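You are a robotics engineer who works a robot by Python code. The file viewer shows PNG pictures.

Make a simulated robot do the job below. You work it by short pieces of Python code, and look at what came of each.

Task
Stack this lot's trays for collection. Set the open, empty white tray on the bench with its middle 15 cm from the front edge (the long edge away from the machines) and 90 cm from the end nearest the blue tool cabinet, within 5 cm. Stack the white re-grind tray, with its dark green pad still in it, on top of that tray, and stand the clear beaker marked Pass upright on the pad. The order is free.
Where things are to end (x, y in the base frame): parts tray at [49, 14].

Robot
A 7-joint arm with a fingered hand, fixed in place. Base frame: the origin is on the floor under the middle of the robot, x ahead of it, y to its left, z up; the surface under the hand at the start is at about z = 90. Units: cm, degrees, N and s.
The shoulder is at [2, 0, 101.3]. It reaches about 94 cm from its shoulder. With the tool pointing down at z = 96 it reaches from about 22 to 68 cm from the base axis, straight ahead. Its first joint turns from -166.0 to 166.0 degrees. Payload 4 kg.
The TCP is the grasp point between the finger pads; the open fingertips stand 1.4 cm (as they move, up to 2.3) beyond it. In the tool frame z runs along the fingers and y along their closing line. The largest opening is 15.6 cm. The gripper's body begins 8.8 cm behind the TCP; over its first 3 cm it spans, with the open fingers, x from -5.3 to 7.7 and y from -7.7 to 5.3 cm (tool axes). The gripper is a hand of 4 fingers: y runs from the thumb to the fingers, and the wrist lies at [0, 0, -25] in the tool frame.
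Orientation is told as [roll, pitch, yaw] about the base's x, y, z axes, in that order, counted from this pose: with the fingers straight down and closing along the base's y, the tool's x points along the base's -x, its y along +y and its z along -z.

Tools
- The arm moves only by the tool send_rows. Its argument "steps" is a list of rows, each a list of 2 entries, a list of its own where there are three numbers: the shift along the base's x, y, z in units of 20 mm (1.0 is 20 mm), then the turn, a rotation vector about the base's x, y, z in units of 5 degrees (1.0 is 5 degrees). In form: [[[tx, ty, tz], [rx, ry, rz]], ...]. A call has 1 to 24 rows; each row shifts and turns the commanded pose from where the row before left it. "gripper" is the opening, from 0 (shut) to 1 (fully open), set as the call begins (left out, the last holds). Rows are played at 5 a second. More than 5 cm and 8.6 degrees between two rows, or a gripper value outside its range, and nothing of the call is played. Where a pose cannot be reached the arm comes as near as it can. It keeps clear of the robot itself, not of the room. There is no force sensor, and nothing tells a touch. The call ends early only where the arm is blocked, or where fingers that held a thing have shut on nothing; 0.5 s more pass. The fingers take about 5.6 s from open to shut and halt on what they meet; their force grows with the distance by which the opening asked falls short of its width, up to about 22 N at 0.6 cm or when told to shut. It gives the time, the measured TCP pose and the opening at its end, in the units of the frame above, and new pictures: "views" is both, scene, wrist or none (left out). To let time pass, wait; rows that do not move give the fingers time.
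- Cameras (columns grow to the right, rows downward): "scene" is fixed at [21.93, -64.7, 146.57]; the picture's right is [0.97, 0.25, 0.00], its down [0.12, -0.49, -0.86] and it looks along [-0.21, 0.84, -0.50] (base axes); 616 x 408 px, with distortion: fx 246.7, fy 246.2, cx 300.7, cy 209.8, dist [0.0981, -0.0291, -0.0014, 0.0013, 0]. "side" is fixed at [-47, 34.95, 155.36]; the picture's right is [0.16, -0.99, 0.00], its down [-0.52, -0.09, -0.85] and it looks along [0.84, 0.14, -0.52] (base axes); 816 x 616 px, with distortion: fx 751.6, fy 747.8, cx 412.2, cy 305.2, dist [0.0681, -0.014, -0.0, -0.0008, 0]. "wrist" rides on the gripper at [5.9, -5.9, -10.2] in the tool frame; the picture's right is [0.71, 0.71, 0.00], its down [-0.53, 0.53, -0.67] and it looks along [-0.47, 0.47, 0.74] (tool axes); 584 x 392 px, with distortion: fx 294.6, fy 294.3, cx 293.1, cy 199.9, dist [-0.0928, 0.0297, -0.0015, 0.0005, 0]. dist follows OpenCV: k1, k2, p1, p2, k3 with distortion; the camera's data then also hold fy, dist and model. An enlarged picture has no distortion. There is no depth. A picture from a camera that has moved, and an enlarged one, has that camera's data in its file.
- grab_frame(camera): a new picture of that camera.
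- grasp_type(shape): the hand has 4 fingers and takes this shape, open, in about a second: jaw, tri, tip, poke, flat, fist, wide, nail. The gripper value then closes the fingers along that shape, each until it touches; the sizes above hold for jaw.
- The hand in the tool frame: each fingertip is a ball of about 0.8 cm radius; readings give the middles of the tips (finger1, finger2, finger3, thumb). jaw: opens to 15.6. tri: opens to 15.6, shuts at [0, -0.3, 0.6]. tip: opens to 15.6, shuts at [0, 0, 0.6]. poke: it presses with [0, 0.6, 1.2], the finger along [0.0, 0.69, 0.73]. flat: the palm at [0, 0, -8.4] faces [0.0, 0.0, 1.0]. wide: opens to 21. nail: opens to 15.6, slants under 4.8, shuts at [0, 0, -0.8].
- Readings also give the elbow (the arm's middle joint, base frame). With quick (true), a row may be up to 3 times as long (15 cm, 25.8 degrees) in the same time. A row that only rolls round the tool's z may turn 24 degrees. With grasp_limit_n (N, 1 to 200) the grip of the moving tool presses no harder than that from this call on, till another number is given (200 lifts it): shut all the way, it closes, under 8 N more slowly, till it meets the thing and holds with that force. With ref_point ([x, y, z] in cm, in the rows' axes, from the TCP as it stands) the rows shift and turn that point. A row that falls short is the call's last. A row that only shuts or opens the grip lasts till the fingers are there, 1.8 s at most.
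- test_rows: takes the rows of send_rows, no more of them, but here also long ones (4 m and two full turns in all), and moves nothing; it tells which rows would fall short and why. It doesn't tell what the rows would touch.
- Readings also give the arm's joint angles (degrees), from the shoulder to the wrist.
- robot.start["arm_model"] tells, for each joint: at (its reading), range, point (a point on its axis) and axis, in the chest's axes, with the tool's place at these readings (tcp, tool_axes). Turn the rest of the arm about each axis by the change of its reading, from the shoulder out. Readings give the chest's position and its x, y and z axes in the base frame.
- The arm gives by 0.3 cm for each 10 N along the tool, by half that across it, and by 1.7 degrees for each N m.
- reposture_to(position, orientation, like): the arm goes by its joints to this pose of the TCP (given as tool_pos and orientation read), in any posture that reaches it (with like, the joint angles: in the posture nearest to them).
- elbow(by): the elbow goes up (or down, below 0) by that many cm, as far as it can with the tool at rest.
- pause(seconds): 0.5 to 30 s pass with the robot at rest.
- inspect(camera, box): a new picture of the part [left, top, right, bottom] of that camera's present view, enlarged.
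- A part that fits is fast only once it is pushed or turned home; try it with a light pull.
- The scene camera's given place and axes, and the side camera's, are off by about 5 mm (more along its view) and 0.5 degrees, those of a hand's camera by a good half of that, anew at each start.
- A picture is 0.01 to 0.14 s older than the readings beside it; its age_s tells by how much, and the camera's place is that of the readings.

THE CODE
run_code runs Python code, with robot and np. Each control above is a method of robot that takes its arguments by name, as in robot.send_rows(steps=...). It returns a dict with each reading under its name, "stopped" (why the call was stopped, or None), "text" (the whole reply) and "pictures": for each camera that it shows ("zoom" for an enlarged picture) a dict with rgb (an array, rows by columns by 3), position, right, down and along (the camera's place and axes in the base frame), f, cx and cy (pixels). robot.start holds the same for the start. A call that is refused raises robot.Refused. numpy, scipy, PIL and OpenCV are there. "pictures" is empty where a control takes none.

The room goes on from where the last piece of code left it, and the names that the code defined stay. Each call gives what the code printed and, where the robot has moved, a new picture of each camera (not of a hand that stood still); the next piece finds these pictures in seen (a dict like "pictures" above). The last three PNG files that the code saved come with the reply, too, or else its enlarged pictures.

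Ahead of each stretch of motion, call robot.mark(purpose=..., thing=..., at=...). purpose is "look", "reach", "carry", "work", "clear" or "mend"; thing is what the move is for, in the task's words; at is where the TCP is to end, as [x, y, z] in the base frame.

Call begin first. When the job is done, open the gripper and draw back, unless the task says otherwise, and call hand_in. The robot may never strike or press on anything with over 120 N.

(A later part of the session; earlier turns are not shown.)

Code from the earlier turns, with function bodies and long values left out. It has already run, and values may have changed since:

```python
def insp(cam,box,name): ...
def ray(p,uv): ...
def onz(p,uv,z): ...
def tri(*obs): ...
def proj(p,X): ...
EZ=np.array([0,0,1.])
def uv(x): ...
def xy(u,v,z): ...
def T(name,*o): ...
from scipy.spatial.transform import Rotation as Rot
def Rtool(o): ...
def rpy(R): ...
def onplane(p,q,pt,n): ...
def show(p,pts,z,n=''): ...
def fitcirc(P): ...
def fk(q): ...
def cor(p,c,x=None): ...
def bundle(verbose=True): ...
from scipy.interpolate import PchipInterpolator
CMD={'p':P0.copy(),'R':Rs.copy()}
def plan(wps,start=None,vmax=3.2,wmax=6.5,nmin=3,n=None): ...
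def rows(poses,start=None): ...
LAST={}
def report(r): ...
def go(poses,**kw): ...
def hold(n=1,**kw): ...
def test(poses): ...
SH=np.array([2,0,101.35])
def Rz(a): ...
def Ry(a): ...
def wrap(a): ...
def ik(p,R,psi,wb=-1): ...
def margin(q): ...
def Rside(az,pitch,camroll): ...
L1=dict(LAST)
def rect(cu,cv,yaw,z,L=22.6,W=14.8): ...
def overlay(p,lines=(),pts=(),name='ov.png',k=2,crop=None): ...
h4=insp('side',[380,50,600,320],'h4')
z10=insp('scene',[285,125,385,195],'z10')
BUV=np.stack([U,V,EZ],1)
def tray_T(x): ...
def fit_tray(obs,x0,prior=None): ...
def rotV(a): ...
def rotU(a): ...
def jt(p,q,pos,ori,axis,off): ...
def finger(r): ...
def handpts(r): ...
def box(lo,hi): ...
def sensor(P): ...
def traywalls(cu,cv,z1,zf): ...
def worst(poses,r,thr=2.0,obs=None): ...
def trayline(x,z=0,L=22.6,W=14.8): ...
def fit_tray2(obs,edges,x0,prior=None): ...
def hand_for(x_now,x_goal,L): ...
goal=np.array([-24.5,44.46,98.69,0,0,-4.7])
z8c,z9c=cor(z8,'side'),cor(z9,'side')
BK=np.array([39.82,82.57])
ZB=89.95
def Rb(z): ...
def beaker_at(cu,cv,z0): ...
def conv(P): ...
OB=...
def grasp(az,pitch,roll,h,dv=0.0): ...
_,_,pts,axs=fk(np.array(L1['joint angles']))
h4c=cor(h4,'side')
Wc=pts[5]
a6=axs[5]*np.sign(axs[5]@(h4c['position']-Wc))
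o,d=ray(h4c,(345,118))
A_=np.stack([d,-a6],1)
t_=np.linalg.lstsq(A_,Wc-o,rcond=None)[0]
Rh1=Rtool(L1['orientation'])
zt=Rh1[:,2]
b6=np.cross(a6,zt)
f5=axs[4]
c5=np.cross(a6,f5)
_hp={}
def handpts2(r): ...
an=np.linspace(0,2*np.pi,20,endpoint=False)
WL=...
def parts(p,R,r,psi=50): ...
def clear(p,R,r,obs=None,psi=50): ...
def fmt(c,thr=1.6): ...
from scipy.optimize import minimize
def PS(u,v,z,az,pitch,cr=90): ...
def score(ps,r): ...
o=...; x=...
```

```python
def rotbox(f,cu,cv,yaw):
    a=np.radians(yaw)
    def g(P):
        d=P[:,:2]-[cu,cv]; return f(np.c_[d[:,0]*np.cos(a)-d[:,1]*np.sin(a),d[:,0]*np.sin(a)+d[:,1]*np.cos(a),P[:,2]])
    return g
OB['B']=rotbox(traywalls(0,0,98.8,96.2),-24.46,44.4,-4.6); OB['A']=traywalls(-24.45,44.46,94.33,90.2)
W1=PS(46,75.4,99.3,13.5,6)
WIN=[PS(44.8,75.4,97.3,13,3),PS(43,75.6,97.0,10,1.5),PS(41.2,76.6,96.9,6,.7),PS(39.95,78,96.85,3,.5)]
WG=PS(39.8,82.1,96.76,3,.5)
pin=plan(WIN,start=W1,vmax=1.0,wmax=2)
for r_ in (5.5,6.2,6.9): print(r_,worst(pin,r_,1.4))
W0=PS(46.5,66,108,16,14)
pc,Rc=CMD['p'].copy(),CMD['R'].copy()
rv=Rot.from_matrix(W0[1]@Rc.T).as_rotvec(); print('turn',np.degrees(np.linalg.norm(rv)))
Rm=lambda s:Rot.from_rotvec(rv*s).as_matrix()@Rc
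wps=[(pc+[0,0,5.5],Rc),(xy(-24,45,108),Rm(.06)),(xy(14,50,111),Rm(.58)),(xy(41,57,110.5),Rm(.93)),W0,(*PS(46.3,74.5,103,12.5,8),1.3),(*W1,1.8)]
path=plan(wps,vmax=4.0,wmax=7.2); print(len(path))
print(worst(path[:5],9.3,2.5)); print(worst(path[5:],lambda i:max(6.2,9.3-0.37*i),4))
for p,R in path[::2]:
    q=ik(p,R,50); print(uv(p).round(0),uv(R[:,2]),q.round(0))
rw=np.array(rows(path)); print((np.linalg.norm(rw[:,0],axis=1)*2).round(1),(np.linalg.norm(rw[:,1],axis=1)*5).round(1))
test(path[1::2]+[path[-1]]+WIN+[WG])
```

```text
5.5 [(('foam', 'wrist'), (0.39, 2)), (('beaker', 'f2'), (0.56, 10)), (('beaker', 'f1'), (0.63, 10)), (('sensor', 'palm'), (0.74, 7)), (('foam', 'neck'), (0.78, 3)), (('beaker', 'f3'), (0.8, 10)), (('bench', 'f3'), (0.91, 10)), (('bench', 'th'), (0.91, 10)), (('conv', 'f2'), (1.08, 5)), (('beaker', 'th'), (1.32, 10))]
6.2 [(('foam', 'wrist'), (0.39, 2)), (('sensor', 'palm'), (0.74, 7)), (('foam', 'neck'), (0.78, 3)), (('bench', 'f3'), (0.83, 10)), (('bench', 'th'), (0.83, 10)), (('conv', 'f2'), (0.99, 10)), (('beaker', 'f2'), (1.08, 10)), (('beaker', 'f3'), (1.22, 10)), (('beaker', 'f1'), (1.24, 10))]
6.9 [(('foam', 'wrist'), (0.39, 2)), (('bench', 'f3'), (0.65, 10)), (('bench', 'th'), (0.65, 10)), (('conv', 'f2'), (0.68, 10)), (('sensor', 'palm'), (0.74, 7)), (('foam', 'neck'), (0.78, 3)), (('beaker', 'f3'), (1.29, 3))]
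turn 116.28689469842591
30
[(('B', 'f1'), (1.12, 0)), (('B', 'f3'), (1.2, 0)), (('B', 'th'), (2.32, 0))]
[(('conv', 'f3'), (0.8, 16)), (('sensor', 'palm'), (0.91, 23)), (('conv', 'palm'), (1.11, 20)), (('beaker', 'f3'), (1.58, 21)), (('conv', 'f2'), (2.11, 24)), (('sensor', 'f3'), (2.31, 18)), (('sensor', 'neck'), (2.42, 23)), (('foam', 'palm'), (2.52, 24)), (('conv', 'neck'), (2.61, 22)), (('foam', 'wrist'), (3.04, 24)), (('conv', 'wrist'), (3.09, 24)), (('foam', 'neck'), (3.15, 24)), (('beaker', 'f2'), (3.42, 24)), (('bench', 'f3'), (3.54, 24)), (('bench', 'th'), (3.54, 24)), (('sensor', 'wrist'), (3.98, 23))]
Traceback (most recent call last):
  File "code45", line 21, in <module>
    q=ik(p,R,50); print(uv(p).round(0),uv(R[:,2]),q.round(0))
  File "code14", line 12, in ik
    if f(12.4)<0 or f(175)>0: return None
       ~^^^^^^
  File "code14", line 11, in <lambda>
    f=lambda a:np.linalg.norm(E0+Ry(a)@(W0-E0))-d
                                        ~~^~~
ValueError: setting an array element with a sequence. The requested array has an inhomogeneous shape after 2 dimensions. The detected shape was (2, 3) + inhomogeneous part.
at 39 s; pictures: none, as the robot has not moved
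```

```python
W0=np.array([0,0,69.0])
W1=PS(46.2,75.8,99.0,15,6)
WIN=[PS(44.6,75.7,97.3,14.5,4),PS(42.8,76.0,97.0,10.5,2),PS(41.1,77.0,96.9,6.2,.9),PS(39.95,78.3,96.85,3,.5)]
pin=plan(WIN,start=W1,vmax=1.0,wmax=2)
print(worst(pin,6.9,1.4))
Wa=PS(48.5,67,107.5,17,13)
rv=Rot.from_matrix(Wa[1]@Rc.T).as_rotvec()
wps=[(pc+[0,0,5.5],Rc,1.3),(xy(-24,45,108),Rm(.06)),(xy(14,49,111),Rm(.56)),(xy(43,56,110.5),Rm(.93)),Wa,(*PS(47.3,74.7,102.5,15,8),1.3),(*W1,1.8)]
path=plan(wps,vmax=4.0,wmax=7.2); print(len(path))
print(worst(path[:5],9.3,2.5)); print(worst(path[5:],lambda i:max(6.9,9.3-0.37*i),4))
for p,R in path[::2]:
    q=ik(p,R,50); print(uv(p).round(0),uv(R[:,2]),q.round(0))
rw=np.array(rows(path)); print((np.linalg.norm(rw[:,0],axis=1)*2).round(1),(np.linalg.norm(rw[:,1],axis=1)*5).round(1))
test(path[1::2]+[path[-1]]+WIN+[WG])
```

```text
[(('conv', 'f2'), (0.65, 5)), (('bench', 'f3'), (0.65, 10)), (('bench', 'th'), (0.65, 10)), (('sensor', 'palm'), (0.75, 6)), (('beaker', 'f3'), (0.96, 3)), (('foam', 'wrist'), (1.04, 2)), (('foam', 'neck'), (1.24, 5))]
31
[(('B', 'f1'), (0.99, 0)), (('B', 'f3'), (1.07, 0)), (('B', 'th'), (2.32, 0))]
[(('beaker', 'f3'), (1.12, 25)), (('sensor', 'palm'), (1.18, 23)), (('conv', 'palm'), (1.5, 23)), (('conv', 'f2'), (2.14, 25)), (('sensor', 'neck'), (2.26, 25)), (('conv', 'f3'), (2.36, 17)), (('conv', 'wrist'), (2.53, 25)), (('conv', 'neck'), (2.6, 24)), (('foam', 'wrist'), (2.73, 25)), (('foam', 'palm'), (2.81, 25)), (('foam', 'neck'), (2.94, 25)), (('bench', 'f3'), (2.95, 25)), (('bench', 'th'), (2.95, 25)), (('sensor', 'wrist'), (3.37, 25)), (('beaker', 'f2'), (3.61, 25)), (('sensor', 'f3'), (3.63, 17)), (('gbox', 'th'), (3.94, 24)), (('gbox', 'f1'), (3.99, 25))]
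[-30.  44.  99.] [ 0.33  0.03 -0.94] [ 36.  49.  71.  73. 153. -91.  79.]
[-30.  44. 104.] [ 0.33  0.03 -0.94] [ 34.  47.  72.  67. 155. -97.  80.]
[-23.  45. 108.] [ 0.4   0.08 -0.91] [ 36.  43.  78.  72. 162. -95.  92.]
[-16.  46. 109.] [ 0.49  0.15 -0.86] [ 42.  41.  87.  82. 169. -87. 105.]
[ -8.  47. 110.] [ 0.56  0.25 -0.79] [ 48.  40.  96.  94. 174. -74. 119.]
[  0.  47. 111.] [ 0.61  0.37 -0.7 ] [ 52.  41. 106. 106. 177. -58. 135.]
[  8.  48. 111.] [ 0.63  0.49 -0.61] [ 51.  43. 113. 116. 171. -39. 156.]
[ 16.  49. 111.] [ 0.61  0.6  -0.52] [  41.   44.  115.  122.  144.  -24. -164.]
[ 25.  51. 111.] [ 0.56  0.71 -0.43] [ 21.  45. 111. 124.  86. -27. -94.]
[ 33.  52. 111.] [ 0.48  0.8  -0.34] [ -4.  45. 100. 118.  61. -43. -60.]
[ 40.  55. 111.] [ 0.4   0.87 -0.28] [-27.  46.  87. 106.  53. -55. -47.]
[ 45.  59. 110.] [ 0.33  0.91 -0.25] [-44.  50.  75.  91.  51. -58. -42.]
[ 48.  66. 108.] [ 0.29  0.93 -0.23] [-57.  57.  63.  70.  49. -52. -43.]
[ 48.  72. 105.] [ 0.27  0.95 -0.17] [-62.  65.  57.  58.  43. -46. -40.]
[ 47.  75. 101.] [ 0.25  0.96 -0.12] [-63.  70.  54.  52.  35. -44. -33.]
[46. 76. 99.] [ 0.26  0.96 -0.1 ] [-62.  72.  54.  53.  30. -44. -29.]
[1.1 2.1 2.8 4.1 4.2 3.7 3.8 3.9 4.  4.1 4.1 4.1 4.1 4.  4.  4.2 4.4 4.4
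 4.3 4.  3.5 3.  3.6 4.5 4.1 3.3 3.4 2.8 2.2 1.5 0.7] [0.  0.  0.1 3.3 4.5 4.7 5.3 5.8 6.2 6.4 6.5 6.5 6.4 6.2 5.9 6.2 6.4 6.4
 6.1 5.6 4.9 3.9 3.3 2.8 1.9 1.6 1.9 1.8 1.3 0.7 0.3]
would fall short: row 8, 9, 10, 11, 12, 13, 14, 15, 16, 17, 18, 19, 20, 21 (row 8: joint 5, 7 at its end (1 is at the shoulder); short by 7.1 cm and 11.0 degrees; another posture of the arm reaches the last pose)
fingertips at the last pose, as now bent (base frame): [[26.1, 90.6, 102.4], [32.5, 84.7, 99.8], [34.4, 83.0, 91.3], [26.9, 89.9, 92.1]]
at 39 s; pictures: scene, wrist, side
```

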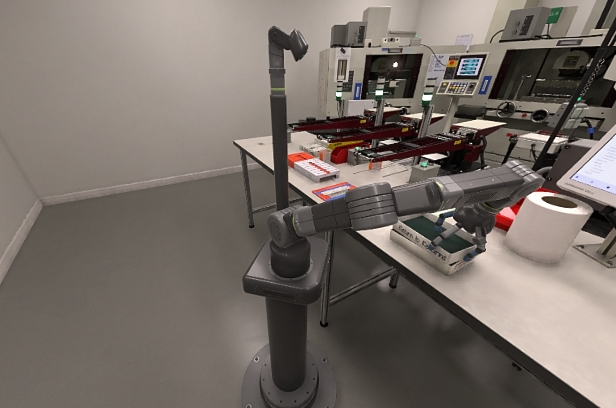

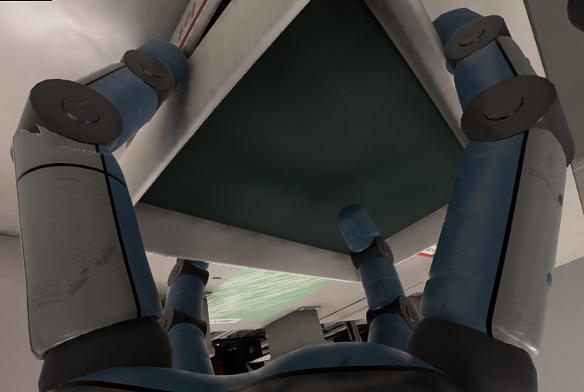

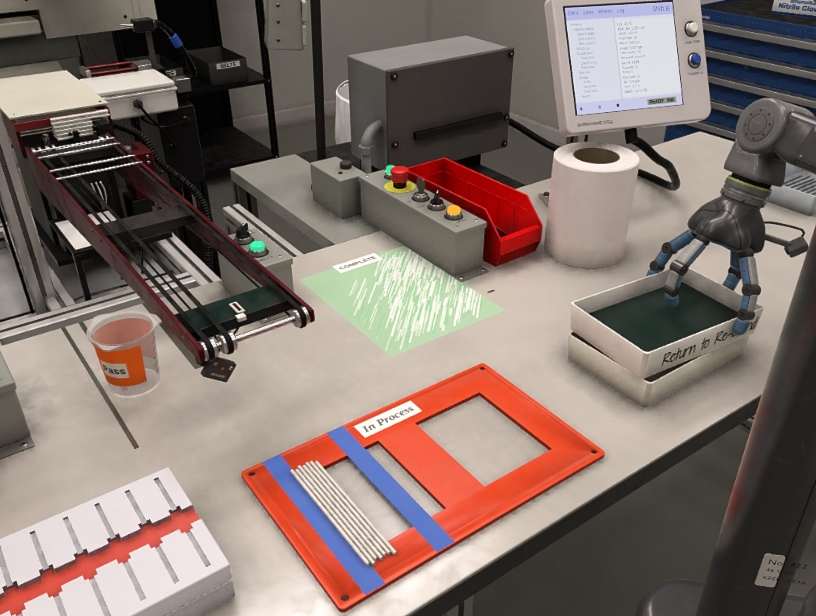

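```python
qa=ik(pc+[0,0,5.5],Rc,58); qb=ik(*Wa,48); print(qa,qb)
mid=[]
for s in np.linspace(0,1,9):
    p,R,pts,_=fk(qa+(qb-qa)*s); R=Rot.from_matrix(R).as_matrix(); mid.append((p,R)); print(round(s,2),uv(p),uv(R[:,2]),'cam',uv(p+R@[6.6,-6.6,-11]),fmt(clear(p,R,8),6))
```

```text
[ 35.76  51.63  79.23  67.42 148.65 -98.81  83.08] [-58.76  57.07  60.32  68.49  50.12 -51.   -41.54]
0.0 [-30.24  43.99 103.51] [ 0.33  0.03 -0.94] cam [-39.45  36.49 111.7 ] B/th:1.51 B/f3:3.33 B/f1:3.34 A/th:5.36
0.12 [-27.39  50.77 100.55] [ 0.12  0.03 -0.99] cam [-36.97  46.32 110.37] B/th:1.53 B/f1:2.39 B/f2:3.21 A/th:4.16 B/f3:5.94
0.25 [-23.08  57.71  98.85] [-0.09  0.1  -0.99] cam [-31.4   56.48 110.57] B/f2:-1.04 B/f1:-0.37 A/f2:2.05 A/f1:3.01
0.38 [-16.75  64.51  98.43] [-0.25  0.24 -0.94] cam [-21.91  65.74 111.84] B/f2:3.13 bench/f2:4.63 A/f2:4.75 bench/f3:5.73
0.5 [-7.94 70.52 99.17] [-0.34  0.43 -0.84] cam [ -8.48  72.4  113.46] bench/f3:4.55 bench/f2:5.04
0.62 [  3.54  74.8  100.83] [-0.32  0.63 -0.7 ] cam [  7.86  74.89 114.6 ] bench/f3:4.27
0.75 [ 17.4   76.25 103.06] [-0.2   0.82 -0.54] cam [ 25.18  72.33 114.55] conv/th:-2.84 conv/palm:-1.52 conv/neck:0.59 conv/f3:1.40 conv/wrist:3.26 conv/f1:4.41 conv/cam:4.81 bench/f3:5.22
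0.88 [ 32.82  73.86 105.42] [ 0.01  0.93 -0.38] cam [ 41.27  64.93 112.97] conv/f3:-1.88 conv/palm:-1.52 conv/th:-1.11 conv/f2:-0.28 sensor/palm:0.02 conv/neck:0.56 sensor/f3:1.64 sensor/th:2.08 sensor/neck:3.45 conv/f1:3.83 conv/cam:4.23 beaker/th:4.35 conv/wrist:5.29
1.0 [ 48.51  66.99 107.5 ] [ 0.28  0.93 -0.22] cam [ 54.31  54.01 109.97] sensor/f3:3.70 conv/f3:3.80 conv/palm:4.09
at 39 s; pictures: none, as the robot has not moved
```

```python
wps=[(pc+[0,0,5.5],Rc,1.3),(xy(-22,49,107.5),mid[1][1]),(xy(-2,54,109),mid[3][1]),(xy(18,54,110),mid[5][1]),(xy(31,54.5,110),mid[6][1]),(xy(43.5,58.5,109.5),mid[7][1]),Wa,(*PS(47.3,74.7,102.5,15,8),1.3),(*W1,1.8)]
path=plan(wps,vmax=4.0,wmax=7.0); print(len(path))
print(worst(path[:5],9.3,2.5)); print(worst(path[5:],lambda i:max(6.9,9.3-0.37*i),4))
for p,R in path[::2]:
    q=ik(p,R,55); print(uv(p).round(0),uv(R[:,2]),q.round(0))
rw=np.array(rows(path)); print((np.linalg.norm(rw[:,0],axis=1)*2).round(1),(np.linalg.norm(rw[:,1],axis=1)*5).round(1))
test(path[1::2]+[path[-1]]+WIN+[WG])
```

```text
45
[(('B', 'f1'), (1.02, 0)), (('B', 'f3'), (1.1, 0)), (('B', 'th'), (2.32, 0))]
[(('beaker', 'f3'), (1.12, 39)), (('sensor', 'palm'), (1.18, 37)), (('conv', 'f3'), (1.39, 21)), (('conv', 'palm'), (1.5, 37)), (('conv', 'f2'), (2.14, 39)), (('sensor', 'neck'), (2.26, 39)), (('conv', 'wrist'), (2.53, 39)), (('conv', 'neck'), (2.6, 38)), (('foam', 'wrist'), (2.73, 39)), (('foam', 'palm'), (2.81, 39)), (('foam', 'neck'), (2.94, 39)), (('bench', 'f3'), (2.95, 39)), (('bench', 'th'), (2.95, 39)), (('sensor', 'wrist'), (3.37, 39)), (('conv', 'th'), (3.39, 19)), (('beaker', 'f2'), (3.61, 39)), (('sensor', 'f3'), (3.89, 33)), (('gbox', 'th'), (3.94, 38)), (('gbox', 'f1'), (3.99, 39))]
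[-30.  44.  99.] [ 0.33  0.03 -0.94] [ 37.  52.  76.  73. 149. -93.  82.]
[-30.  44. 104.] [ 0.33  0.03 -0.94] [ 35.  50.  77.  67. 151. -98.  82.]
[-27.  46. 106.] [ 0.24  0.02 -0.97] [ 30.  47.  79.  67. 147. -99.  78.]
[-22.  49. 108.] [ 0.11  0.03 -0.99] [ 25.  45.  83.  70. 141. -98.  72.]
[-17.  51. 108.] [ 0.01  0.05 -1.  ] [ 21.  44.  87.  74. 135. -96.  68.]
[-12.  52. 108.] [-0.09  0.09 -0.99] [ 16.  43.  89.  77. 129. -95.  64.]
[ -8.  53. 109.] [-0.17  0.15 -0.97] [ 11.  43.  91.  80. 123. -95.  60.]
[ -3.  54. 109.] [-0.24  0.22 -0.95] [  6.  43.  93.  83. 118. -95.  56.]
[  1.  54. 109.] [-0.3   0.31 -0.9 ] [  1.  43.  96.  87. 111. -96.  50.]
[  6.  54. 110.] [-0.35  0.42 -0.84] [ -3.  44.  98.  92. 103. -96.  42.]
[ 10.  54. 110.] [-0.35  0.53 -0.77] [ -7.  45.  99.  95.  96. -95.  33.]
[ 14.  54. 110.] [-0.33  0.61 -0.72] [-13.  45.  98.  96.  91. -95.  27.]
[ 19.  54. 110.] [-0.33  0.61 -0.71] [-23.  46.  93.  91.  90. -98.  28.]
[ 24.  54. 110.] [ 0.38  0.08 -0.92] [-21.  45.  81.  66. 147. -82. 139.]
[ 30.  54. 110.] [-0.12  0.85 -0.52] [-32.  48.  91.  97.  73. -88.  -2.]
[ 35.  55. 110.] [-0.17  0.84 -0.51] [-49.  50.  81.  83.  72. -92.   0.]
[ 41.  57. 110.] [-0.07  0.9  -0.43] [-55.  53.  76.  78.  64. -86. -13.]
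[ 45.  59. 109.] [ 0.05  0.93 -0.35] [-57.  55.  74.  76.  58. -77. -25.]
[ 47.  63. 109.] [ 0.2   0.94 -0.28] [-56.  57.  71.  75.  51. -65. -37.]
[ 48.  67. 108.] [ 0.28  0.93 -0.23] [-56.  60.  67.  69.  46. -54. -45.]
[ 48.  72. 105.] [ 0.27  0.95 -0.18] [-60.  67.  62.  58.  40. -48. -42.]
[ 47.  75. 101.] [ 0.25  0.96 -0.12] [-61.  72.  59.  52.  32. -45. -36.]
[46. 76. 99.] [ 0.26  0.96 -0.1 ] [-61.  74.  58.  53.  27. -45. -31.]
[1.2 2.3 2.3 2.  3.  3.3 2.7 2.4 2.4 2.5 2.5 2.4 2.4 2.4 2.3 2.2 2.2 2.1
 2.1 2.1 2.1 2.1 2.2 2.3 2.4 2.6 2.8 2.8 2.8 2.7 3.  3.  2.8 2.4 2.  2.1
 2.2 2.2 2.2 2.7 3.5 3.  2.2 1.5 0.7] [ 0.   0.   0.1  4.   7.8  9.   7.7  6.8  6.9  6.9  6.9  6.9  6.9  6.9
  6.8  7.1  8.1  8.9  9.1  8.9  8.2  7.   5.4  3.3  2.3 54.2 94.4 98.7
 66.9  9.7  4.7  7.8  9.   8.5  7.5  8.8  8.7  6.9  3.6  1.2  2.   1.9
  1.3  0.7  0.3]
Traceback (most recent call last):
  File "code48", line 8, in <module>
    test(path[1::2]+[path[-1]]+WIN+[WG])
    ~~~~^^^^^^^^^^^^^^^^^^^^^^^^^^^^^^^^
  File "code13", line 32, in test
    def test(poses): print(robot.test_rows(steps=rows(poses))['text'])
                           ~~~~~~~~~~~~~~~^^^^^^^^^^^^^^^^^^^
Refused: the rows must be a list of 1 to 24 entries
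at 39 s; pictures: none, as the robot has not moved
```

```python
def plan(wps,start=None,vmax=3.2,wmax=6.5,nmin=3,n=None):
    p0,Ra=start if start else (CMD['p'],CMD['R'])
    P=np.array([p0]+[w[0] for w in wps]); RR=[Ra]+[w[1] for w in wps]
    Q=[Rot.from_matrix(R).as_quat() for R in RR]
    for i in range(1,len(Q)):
        if Q[i]@Q[i-1]<0: Q[i]=-Q[i]
    seg=[max(np.linalg.norm(P[i+1]-P[i])/vmax,np.degrees(Rot.from_matrix(RR[i+1]@RR[i].T).magnitude())/wmax,1e-3)*(wps[i][2] if len(wps[i])>2 else 1) for i in range(len(wps))]
    s=np.r_[0,np.cumsum(seg)]
    fp=PchipInterpolator(s,P@BUV); fr=PchipInterpolator(s,np.array(Q))
    n=n or max(nmin,int(np.ceil(s[-1]+2)))
    w=np.minimum(1,np.minimum(np.arange(1,n+1),np.arange(n,0,-1))/3.); t=np.cumsum(w)/w.sum()*s[-1]
    return [(BUV@fp(x),Rot.from_quat(fr(x)).as_matrix()) for x in t]
ang=np.linalg.norm(rv); rvl=rv/ang*(ang-2*np.pi); Rl=lambda s:Rot.from_rotvec(rvl*s).as_matrix()@Rc
for s in np.linspace(0,1,6): print(s,uv(Rl(s)[:,2]))
wps=[(pc+[0,0,5.5],Rc,1.3),(xy(-22,49,108),mid[1][1]),(xy(-2,52,110),mid[3][1]),(xy(18,52,111),mid[5][1]),(xy(31,53.5,111),mid[6][1]),(xy(43.5,58,110),mid[7][1]),Wa,(*PS(47.3,74.7,102.5,15,8),1.3),(*W1,1.8)]
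path=plan(wps,vmax=4.0,wmax=7.6); print(len(path))
print(worst(path[:5],9.3,2.5)); print(worst(path[5:],lambda i:max(6.9,9.3-0.37*max(0,i-12)),3))
for p,R in path[::3]:
    q=ik(p,R,55); print(uv(p).round(0),uv(R[:,2]),q.round(0))
rw=np.array(rows(path)); print((np.linalg.norm(rw[:,0],axis=1)*2).round(1),(np.linalg.norm(rw[:,1],axis=1)*5).round(1))
test(path[2::3]+[path[-1]]+WIN+[WG])
```

```text
0.0 [ 0.33  0.03 -0.94]
0.2 [-0.22 -0.07 -0.97]
0.4 [-0.66  0.19 -0.73]
0.6000000000000001 [-0.68  0.63 -0.38]
0.8 [-0.27  0.95 -0.16]
1.0 [ 0.28  0.93 -0.22]
42
[(('B', 'f1'), (1.02, 0)), (('B', 'f3'), (1.09, 0)), (('B', 'th'), (2.32, 0))]
[(('beaker', 'f3'), (1.12, 36)), (('sensor', 'palm'), (1.18, 34)), (('conv', 'palm'), (1.49, 34)), (('conv', 'f2'), (2.14, 36)), (('sensor', 'neck'), (2.26, 36)), (('conv', 'wrist'), (2.53, 36)), (('conv', 'neck'), (2.6, 35)), (('foam', 'wrist'), (2.73, 36)), (('foam', 'palm'), (2.81, 36)), (('foam', 'neck'), (2.94, 36)), (('bench', 'f3'), (2.95, 36)), (('bench', 'th'), (2.95, 36))]
[-30.  44.  99.] [ 0.33  0.03 -0.94] [ 37.  52.  76.  73. 149. -93.  82.]
[-29.  45. 105.] [ 0.29  0.02 -0.96] [  33.   48.   77.   66.  150. -100.   80.]
[-21.  49. 108.] [ 0.09  0.03 -1.  ] [ 24.  45.  84.  70. 140. -98.  71.]
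[-13.  51. 109.] [-0.07  0.09 -0.99] [ 20.  43.  91.  78. 131. -96.  65.]
[ -5.  52. 110.] [-0.2   0.18 -0.96] [ 13.  42.  96.  84. 122. -96.  58.]
[  2.  52. 110.] [-0.3  0.3 -0.9] [  4.  43.  99.  89. 112. -97.  53.]
[  9.  52. 111.] [-0.35  0.45 -0.82] [ -5.  43. 101.  93. 103. -98.  43.]
[ 16.  52. 111.] [-0.34  0.6  -0.73] [-15.  44.  99.  96.  93. -99.  31.]
[ 24.  52. 111.] [-0.28  0.72 -0.63] [-29.  46.  94.  94.  84. -98.  17.]
[ 33.  54. 111.] [-0.17  0.84 -0.52] [-43.  48.  86.  88.  73. -93.   1.]
[ 42.  57. 110.] [-0.03  0.91 -0.4 ] [-55.  53.  76.  79.  63. -84. -17.]
[ 47.  62. 109.] [ 0.18  0.94 -0.29] [-56.  57.  71.  75.  52. -66. -36.]
[ 48.  69. 107.] [ 0.28  0.94 -0.2 ] [-58.  63.  65.  64.  44. -51. -44.]
[ 47.  75. 101.] [ 0.26  0.96 -0.12] [-61.  72.  59.  52.  32. -45. -36.]
[1.2 2.2 2.4 2.4 3.5 3.5 2.7 2.6 2.6 2.6 2.6 2.6 2.6 2.5 2.4 2.3 2.3 2.2
 2.2 2.3 2.4 2.5 2.6 2.8 3.  3.1 3.1 3.1 3.3 3.3 2.9 2.3 2.4 2.5 2.5 2.5
 2.8 3.5 3.  2.2 1.5 0.7] [0.  0.  0.1 4.8 9.  9.6 7.5 7.5 7.8 7.9 7.8 7.6 7.3 6.9 6.7 7.  7.4 7.6
 7.8 7.8 7.7 7.5 7.3 7.3 7.5 7.6 7.5 7.3 7.5 7.6 7.5 7.4 8.9 9.6 8.1 4.4
 1.6 2.  1.8 1.3 0.7 0.3]
every row is in reach
fingertips at the last pose, as now bent (base frame): [[26.1, 90.6, 102.4], [32.5, 84.7, 99.8], [34.4, 83.0, 91.3], [26.9, 89.9, 92.1]]
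at 39 s; pictures: scene, wrist, side
```

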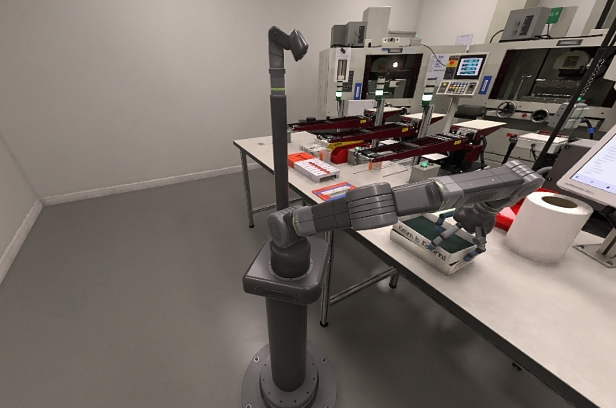

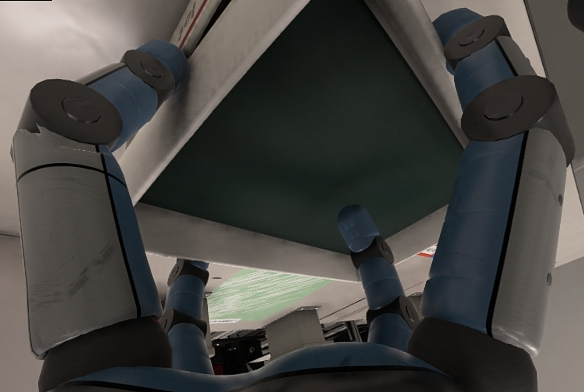

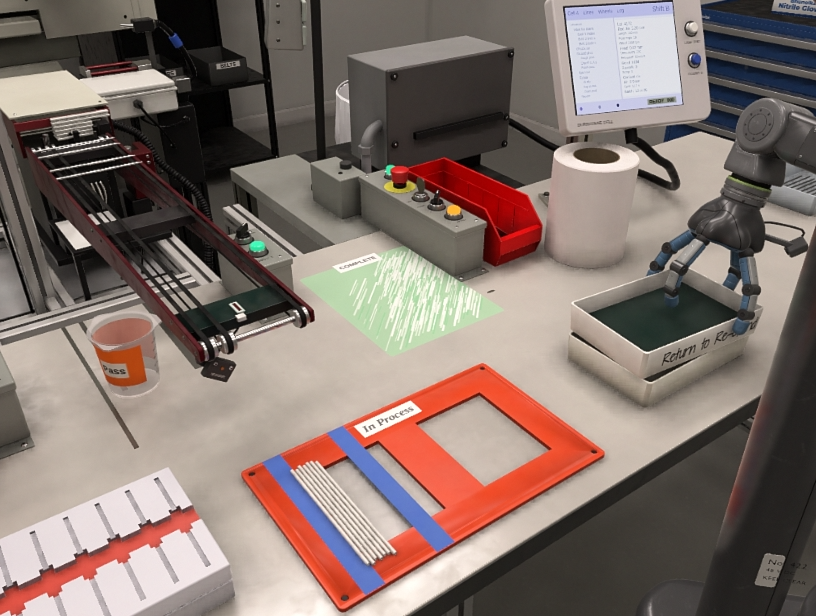

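```python
def plan(wps,start=None,vmax=3.2,wmax=6.5,nmin=3,n=None):
    p0,Ra=start if start else (CMD['p'],CMD['R'])
    P=np.array([p0]+[w[0] for w in wps]); RR=[Ra]+[w[1] for w in wps]
    Q=[Rot.from_matrix(R).as_quat() for R in RR]
    for i in range(1,len(Q)):
        if Q[i]@Q[i-1]<0: Q[i]=-Q[i]
    seg=[max(np.linalg.norm(P[i+1]-P[i])/vmax,np.degrees(Rot.from_matrix(RR[i+1]@RR[i].T).magnitude())/wmax,1e-3) for i in range(len(wps))]
    s=np.r_[0,np.cumsum(seg)]; wt=[(w[2] if len(w)>2 else 1) for w in wps]
    fp=PchipInterpolator(s,P@BUV); fr=PchipInterpolator(s,np.array(Q))
    ss=np.linspace(0,s[-1],600); rr=Rot.from_quat(fr(ss))
    dl=np.maximum(np.linalg.norm(np.diff(fp(ss),axis=0),axis=1)/vmax,np.degrees((rr[1:]*rr[:-1].inv()).magnitude())/wmax)*np.interp(ss[1:],(s[1:]+s[:-1])/2,wt)
    Ls=np.r_[0,np.cumsum(dl+1e-9)]
    n=n or max(nmin,int(np.ceil(Ls[-1]+2)))
    w=np.minimum(1,np.minimum(np.arange(1,n+1),np.arange(n,0,-1))/3.); t=np.interp(np.cumsum(w)/w.sum()*Ls[-1],Ls,ss)
    return [(BUV@fp(x),Rot.from_quat(fr(x)).as_matrix()) for x in t]
print('next conveyor tip',uv(onz(cor(z10,'scene'),(275,95),106)))
w2_=(xy(-2,52,110),mid[3][1])
P1=plan([(pc+[0,0,5.5],Rc,1.3),(xy(-22,49,108),mid[1][1]),w2_],vmax=4,wmax=8)
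P2=plan([(xy(18,52,111),mid[5][1]),(xy(31,53.5,111),mid[6][1]),(xy(43.5,58,110),mid[7][1]),Wa],start=w2_,vmax=4,wmax=8)
print(len(P1),len(P2),worst(P1,9.3,2.5),worst(P2,lambda i:max(6.9,9.3-.3*i),4))
robot.mark(purpose='clear',thing='white re-grind tray',at=[float(x) for x in w2_[0]])
r=hold(1,gripper=0.81)
if min(np.hypot(t[0],t[1]) for t in r['fingertips'])>8.8 and len(P2)<=24:
    r=go(P1)
    if not r['stopped']:
        robot.mark(purpose='reach',thing='clear beaker marked Pass',at=[float(x) for x in WG[0]])
        r=go(P2,gripper=12.2/21)
g15=insp('side',[555,230,790,420],'g15')
g16=insp('scene',[380,190,495,285],'g16')
```

```text
next conveyor tip [ 62.38  64.02 106.  ]
15 23 [(('B', 'f1'), (0.97, 0)), (('B', 'f3'), (1.05, 0)), (('B', 'th'), (2.32, 0))] [(('sensor', 'f3'), (3.87, 22)), (('conv', 'f3'), (3.94, 22))]
t 40.7 stopped None pos [52.49, 9.68, 98.16] uvz [-30.27  43.96  98.16] ori [19.5, 0.0, 39.4] | cmd [-30.25  43.98  98.01] [19.44  0.11 39.47]
 width 17.3 wide [[9.46, 0.04, 0.08], [-0.03, 9.15, 0.21], [-9.4, 0.01, 0.1], [0.01, -9.31, 0.22]] 
 q [38.3, 55.3, 79.3, 74.4, 145.5, -92.5, 84.0] elbow [25.62, -13.77, 119.32]
t 44.4 stopped None pos [38.25, 35.33, 109.96] uvz [ -2.06  52.03 109.96] ori [-17.9, 9.7, 115.3] | cmd [ -2.  52. 110.] [-17.87   9.54 115.17]
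 width 17.19 wide [[9.33, 0.02, 0.21], [-0.03, 9.15, 0.21], [-9.43, 0.03, 0.23], [0.01, -9.31, 0.22]] 
 q [9.9, 36.5, 93.1, 86.7, 123.4, -91.7, 52.9] elbow [21.58, 0.7, 127.61]
t 49.4 stopped None pos [13.1, 81.54, 107.64] uvz [ 48.39  66.92 107.64] ori [71.7, 43.3, -40.8] | cmd [ 48.5  67.  107.5] [ 71.92  43.55 -40.68]
 width 11.98 wide [[6.88, 0.03, 0.52], [-0.02, 6.8, 0.57], [-6.89, -0.03, 0.6], [0.02, -6.88, 0.65]] 
 q [-60.7, 54.4, 55.1, 68.3, 53.6, -48.7, -40.0] elbow [13.15, 25.65, 118.46]
g15 {'position': array([-47.  ,  34.95, 155.36]), 'right': array([ 0.16, -0.99,  0.  ]), 'down': array([-0.52, -0.09, -0.85]), 'along': array([ 0.84,  0.14, -0.52]), 'f': 2416.8, 'cx': -419.5, 'cy': 242.2, 'age_s': 0.117, 'rgb': (612, 816, 3)}
g16 {'position': array([ 21.93, -64.7 , 146.57]), 'right': array([0.97, 0.25, 0.  ]), 'down': array([ 0.12, -0.49, -0.86]), 'along': array([-0.21,  0.84, -0.5 ]), 'f': 1080.9, 'cx': -268.5, 'cy': 85.6, 'age_s': 0.113, 'rgb': (411, 616, 3)}
at 49 s; pictures: scene, wrist, side, g15.png, g16.png
```

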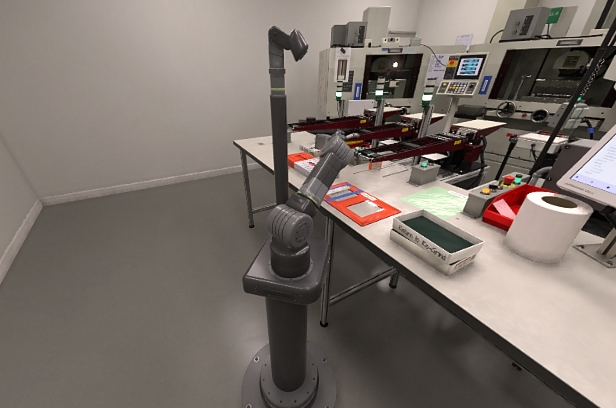

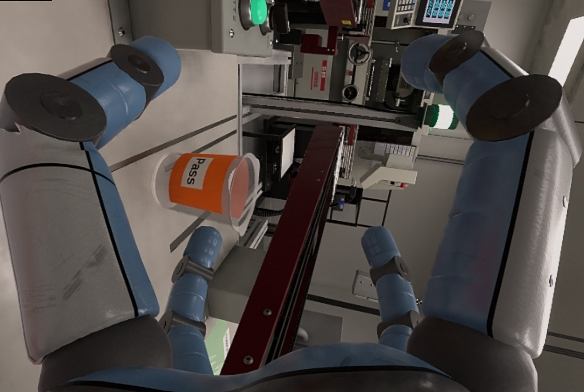

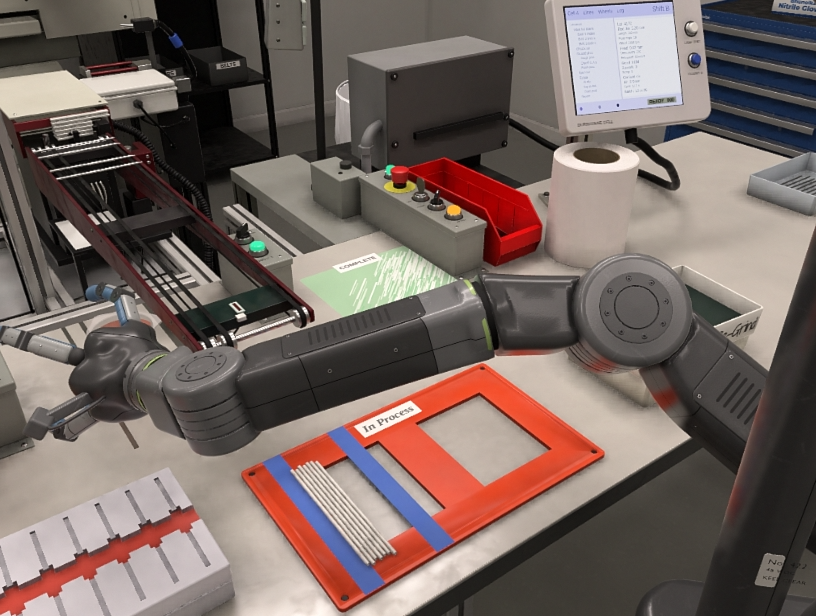

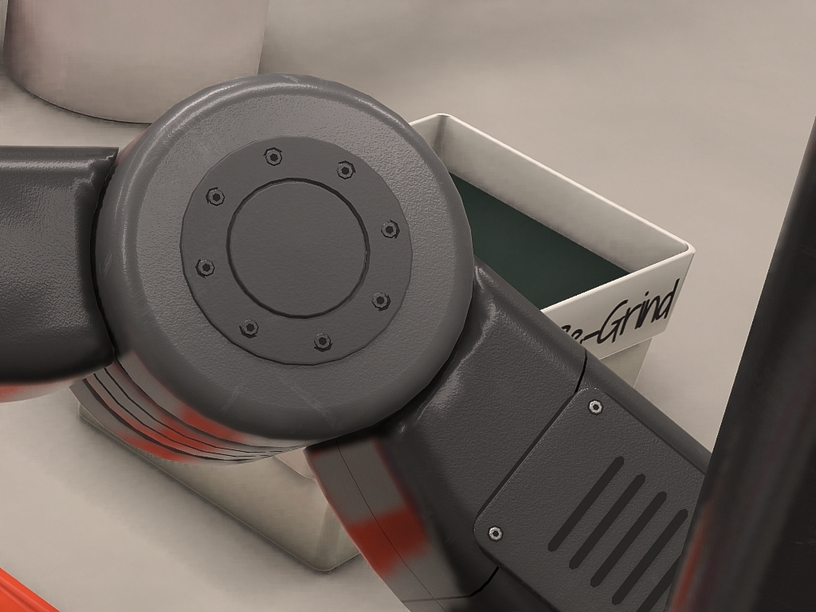

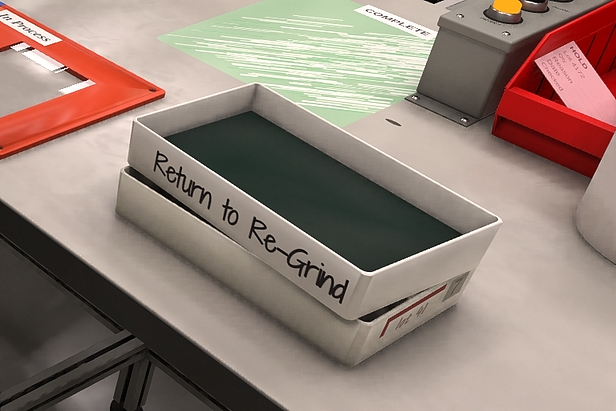

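```python
w10=seen['wrist']; L10=dict(LAST); w10c=cor(w10,'wrist')
OB['conv2']=box([61.5,60.5,102.5],[77,130,107.5])
def circ(cu,cv,z,R): a=np.linspace(0,2*np.pi,40); return np.array([xy(cu+R*np.cos(t),cv+R*np.sin(t),z) for t in a])
rail=np.array([xy(37,v,104.95-0.073*(v-61.4)) for v in (61.4,100)])
overlay(w10c,[circ(*BK,ZB,3.3),circ(*BK,99.25,4.0),rail],[xy(37,65.63,105.95),xy(37,69.46,106.04)])
T('bolt2',(w10c,(248.5,360)),(z8c,(72,345))); T('bolt3',(w10c,(267.5,312)),(z8c,(10,267)))
T('gbox screw',(w10c,(122,33)),(z9c,(79,546)))
g15c,g16c=cor(g15,'side'),cor(g16,'scene')
xB=fit_tray([(g15c,'Afr',(691,250)),(g15c,'Abr',(442,114)),(g16c,'Afr',(369,274)),(g16c,'Abr',(500,221)),(g16c,'Abl',(255,83)),(g16c,'Afl',(135,120))],goal)
print('pad',uv(onplane(g16c,(252,110),tray_T(xB)[0]+tray_T(xB)[1]@[10.8,6.9,0],tray_T(xB)[1][:,0])))
wz=insp('wrist',[130,110,330,270],'wz')
```

```text
bolt2 [ 20.38  72.73 106.05] uvz [ 37.02  65.84 106.05] [0.2, 0.2]
bolt3 [ 23.19  75.52 106.05] uvz [ 37.    69.8  106.05] [0.2, 0.2]
gbox screw [18.64 96.29 87.77] uvz [54.91 81.27 87.77] [0.1, 0.1]
fit u v z / rot about u v z [-24.44  44.41  98.76  -0.02   0.    -5.07] max res 0.08
pad [-14.33  52.6   96.12]
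wz {'position': array([  1.2 ,  76.79, 109.97]), 'right': array([0.1 , 0.2 , 0.97]), 'down': array([ 0.35, -0.92,  0.15]), 'along': array([ 0.93,  0.33, -0.17]), 'f': 696.0, 'cx': 447.4, 'cy': 219.5, 'age_s': 0.119, 'rgb': (391, 584, 3)}
at 49 s; pictures: ov.png, wz.png
```

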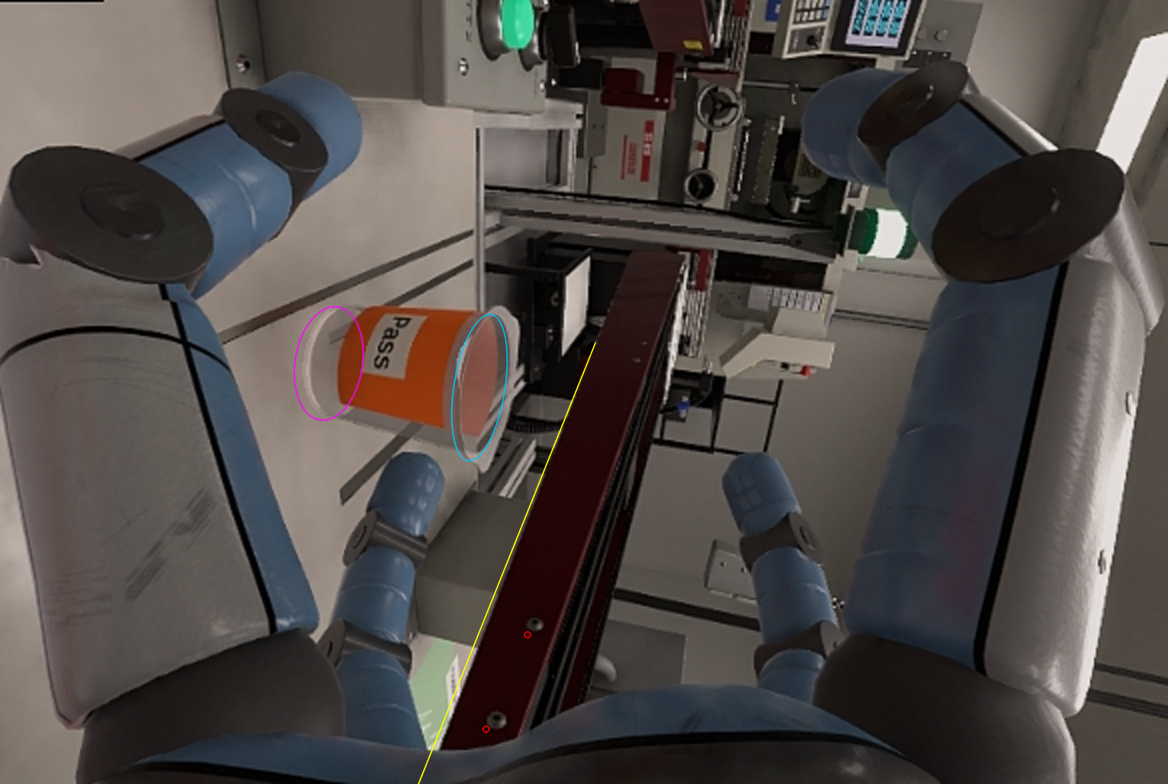

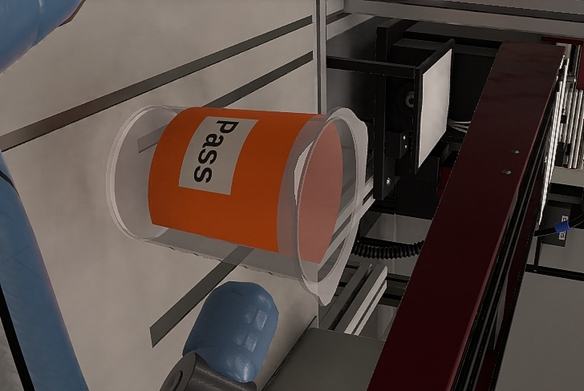

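```python
OB['gbox']=box([53.5,78.3,89],[64,100,102.5])
P3=plan([(*PS(47.9,73.5,104.5,15.5,9),1.1),(*PS(47,75.6,101,15,7),1.4),(*W1,1.8)],vmax=2.6,wmax=3)
print(len(P3),worst(P3,6.9,3.5))
robot.mark(purpose='reach',thing='clear beaker marked Pass',at=[float(x) for x in WG[0]])
r=go(P3)
g17=insp('side',[0,270,320,510],'g17')
```

```text
10 [(('beaker', 'f3'), (1.12, 9)), (('sensor', 'palm'), (1.26, 9)), (('conv', 'palm'), (1.62, 7)), (('conv', 'f2'), (2.14, 9)), (('sensor', 'neck'), (2.26, 9)), (('conv', 'wrist'), (2.53, 9)), (('conv', 'neck'), (2.6, 7)), (('foam', 'wrist'), (2.73, 9)), (('foam', 'palm'), (2.81, 9)), (('gbox', 'f1'), (2.85, 9)), (('foam', 'neck'), (2.94, 9)), (('bench', 'f3'), (2.95, 9)), (('bench', 'th'), (2.95, 9)), (('sensor', 'wrist'), (3.37, 9)), (('gbox', 'th'), (3.4, 7))]
t 51.7 stopped None pos [20.8, 86.25, 99.04] uvz [46.28 75.7  99.04] ori [81.3, 44.7, -36.0] | cmd [46.2 75.8 99. ] [ 81.55  44.69 -35.97]
 width 11.98 wide [[6.88, 0.03, 0.52], [-0.02, 6.8, 0.57], [-6.89, -0.03, 0.6], [0.02, -6.88, 0.65]] 
 q [-63.4, 70.1, 48.9, 53.5, 32.7, -43.0, -26.5] elbow [13.69, 29.39, 110.24]
g17 {'position': array([-47.  ,  34.95, 155.36]), 'right': array([ 0.16, -0.99,  0.  ]), 'down': array([-0.52, -0.09, -0.85]), 'along': array([ 0.84,  0.14, -0.52]), 'f': 1917.4, 'cx': 1040.2, 'cy': 89.9, 'age_s': 0.12, 'rgb': (612, 816, 3)}
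at 52 s; pictures: scene, wrist, side, g17.png
```

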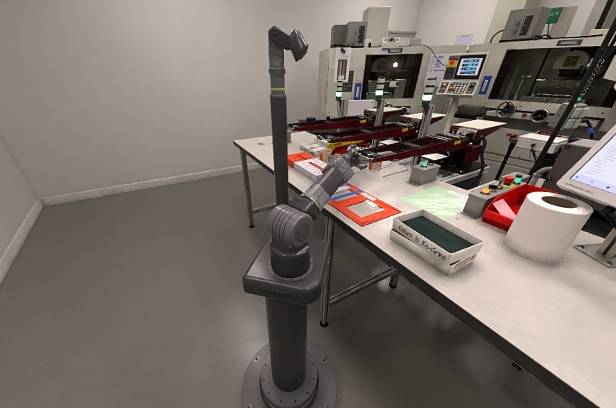

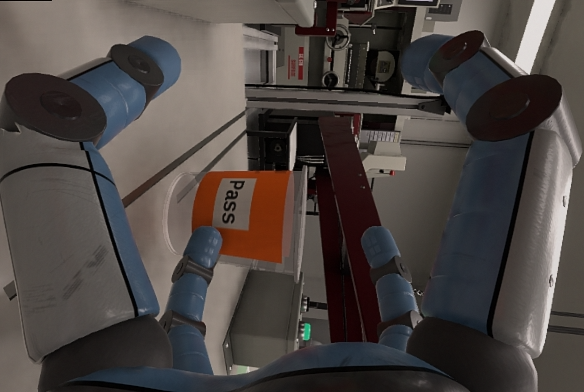

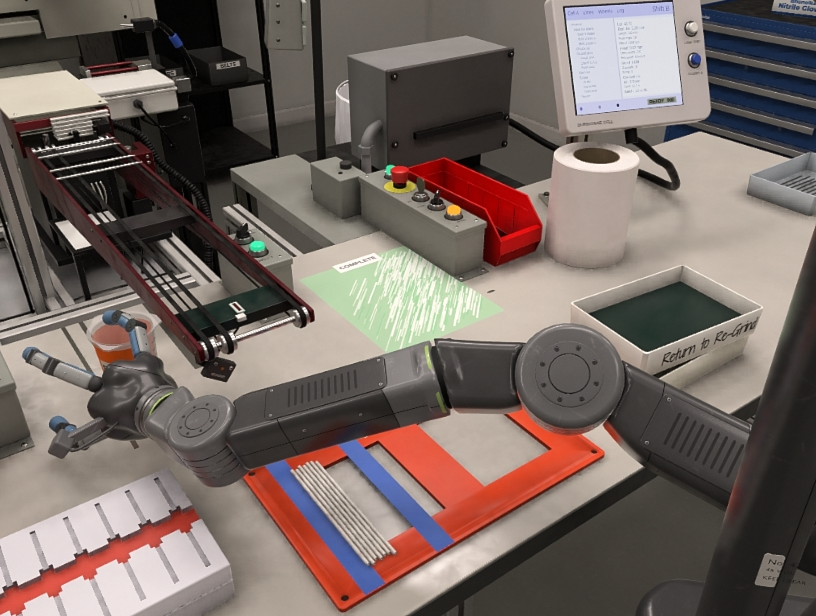

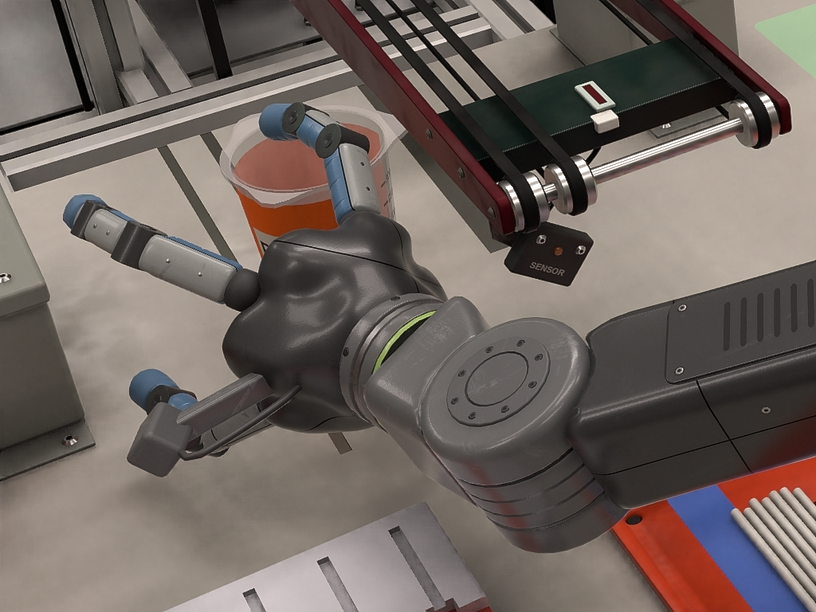

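```python
w11=seen['wrist']; L11=dict(LAST); w11c=cor(w11,'wrist')
Rh=Rtool(L11['orientation']); ph=np.array(L11['tool_pos']); tipsW=[ph+Rh@t for t in L11['fingertips']]
rail=np.array([xy(37,v,104.95-0.073*(v-61.4)) for v in (66,100)])
overlay(w11c,[circ(*BK,ZB,3.3),circ(*BK,99.25,4.0),rail],tipsW)
overlay(cor(g17,'side'),[],tipsW,name='ov2.png',k=1)
print('tips',uv(np.array(tipsW)))
for q,t in [((79,210),0),((275,122),1),((147,387),3)]:
    o,d=ray(cor(g17,'side'),q); x=o+d*((tipsW[t]-o)@d); print('side sees tip off by',uv(x-tipsW[t]))
wz=insp('wrist',[250,150,430,370],'wz')
```

```text
tips [[ 51.23  75.44 103.84]
 [ 41.91  78.   103.74]
 [ 41.62  77.03  94.11]
 [ 51.02  74.54  94.15]]
side sees tip off by [0.33 0.21 0.31]
side sees tip off by [0.01 0.16 0.26]
side sees tip off by [0.17 0.02 0.  ]
wz {'position': array([  8.62,  81.45, 100.2 ]), 'right': array([0.06, 0.09, 0.99]), 'down': array([ 0.31, -0.95,  0.07]), 'along': array([ 0.95,  0.31, -0.08]), 'f': 501.9, 'cx': 207.7, 'cy': 86.6, 'age_s': 0.122, 'rgb': (391, 584, 3)}
at 52 s; pictures: ov.png, ov2.png, wz.png
```

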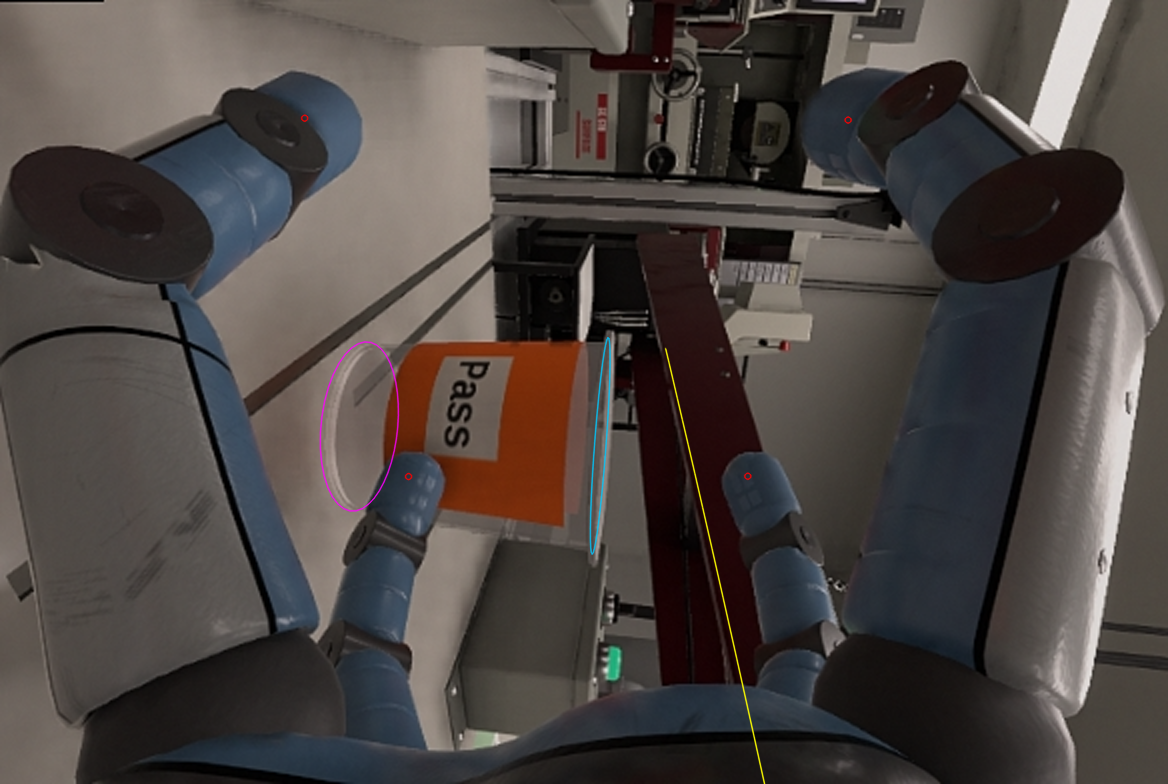

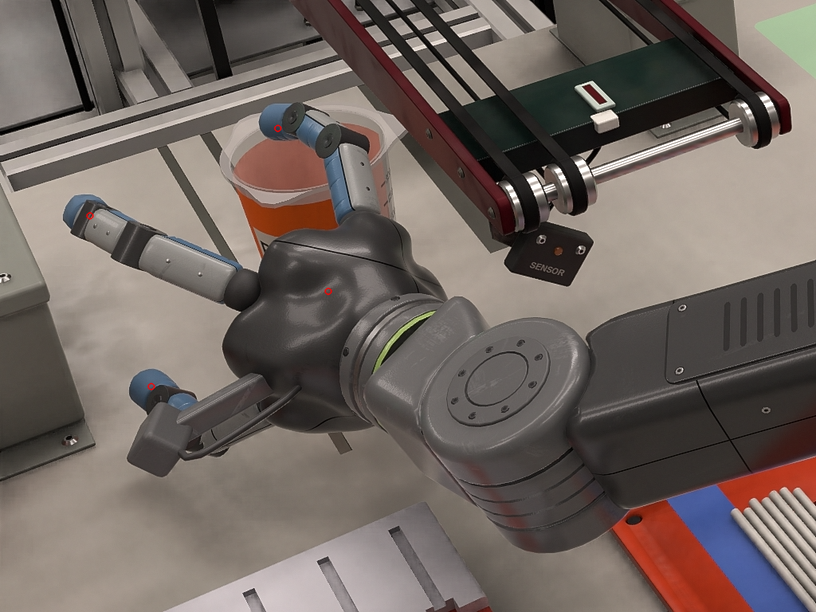

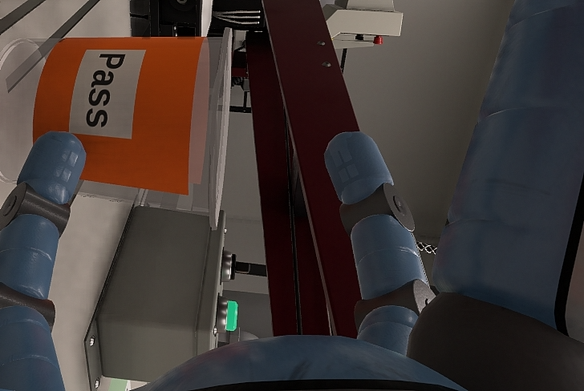

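```python
pin=plan(WIN,vmax=1.0,wmax=2); print(len(pin),worst(pin,6.9,1.4))
r=go(pin)
g18=insp('side',[20,270,320,500],'g18')
w12=robot.grab_frame(camera='wrist')['pictures']['wrist']
overlay(cor(w12,'wrist'),[circ(*BK,ZB,3.3),circ(*BK,99.25,4.0),rail])
```

```text
11 [(('conv', 'f2'), (0.65, 6)), (('bench', 'f3'), (0.65, 10)), (('bench', 'th'), (0.65, 10)), (('sensor', 'palm'), (0.75, 6)), (('beaker', 'f3'), (0.96, 3)), (('foam', 'wrist'), (1.05, 2)), (('foam', 'neck'), (1.23, 5))]
t 54.4 stopped None pos [26.92, 83.69, 96.91] uvz [40.14 78.21 96.91] ori [89.2, 45.0, -42.7] | cmd [39.95 78.3  96.85] [ 89.29  45.   -42.5 ]
 width 11.98 wide [[6.88, 0.03, 0.52], [-0.02, 6.8, 0.57], [-6.89, -0.03, 0.6], [0.02, -6.88, 0.65]] 
 q [-64.1, 74.7, 45.7, 50.1, 28.1, -54.5, -20.2] elbow [13.54, 29.94, 107.5]
g18 {'position': array([-47.  ,  34.95, 155.36]), 'right': array([ 0.16, -0.99,  0.  ]), 'down': array([-0.52, -0.09, -0.85]), 'along': array([ 0.84,  0.14, -0.52]), 'f': 2000.0, 'cx': 1042.3, 'cy': 93.9, 'age_s': 0.09, 'rgb': (612, 816, 3)}
at 54 s; pictures: scene, wrist, side, g18.png, ov.png
```

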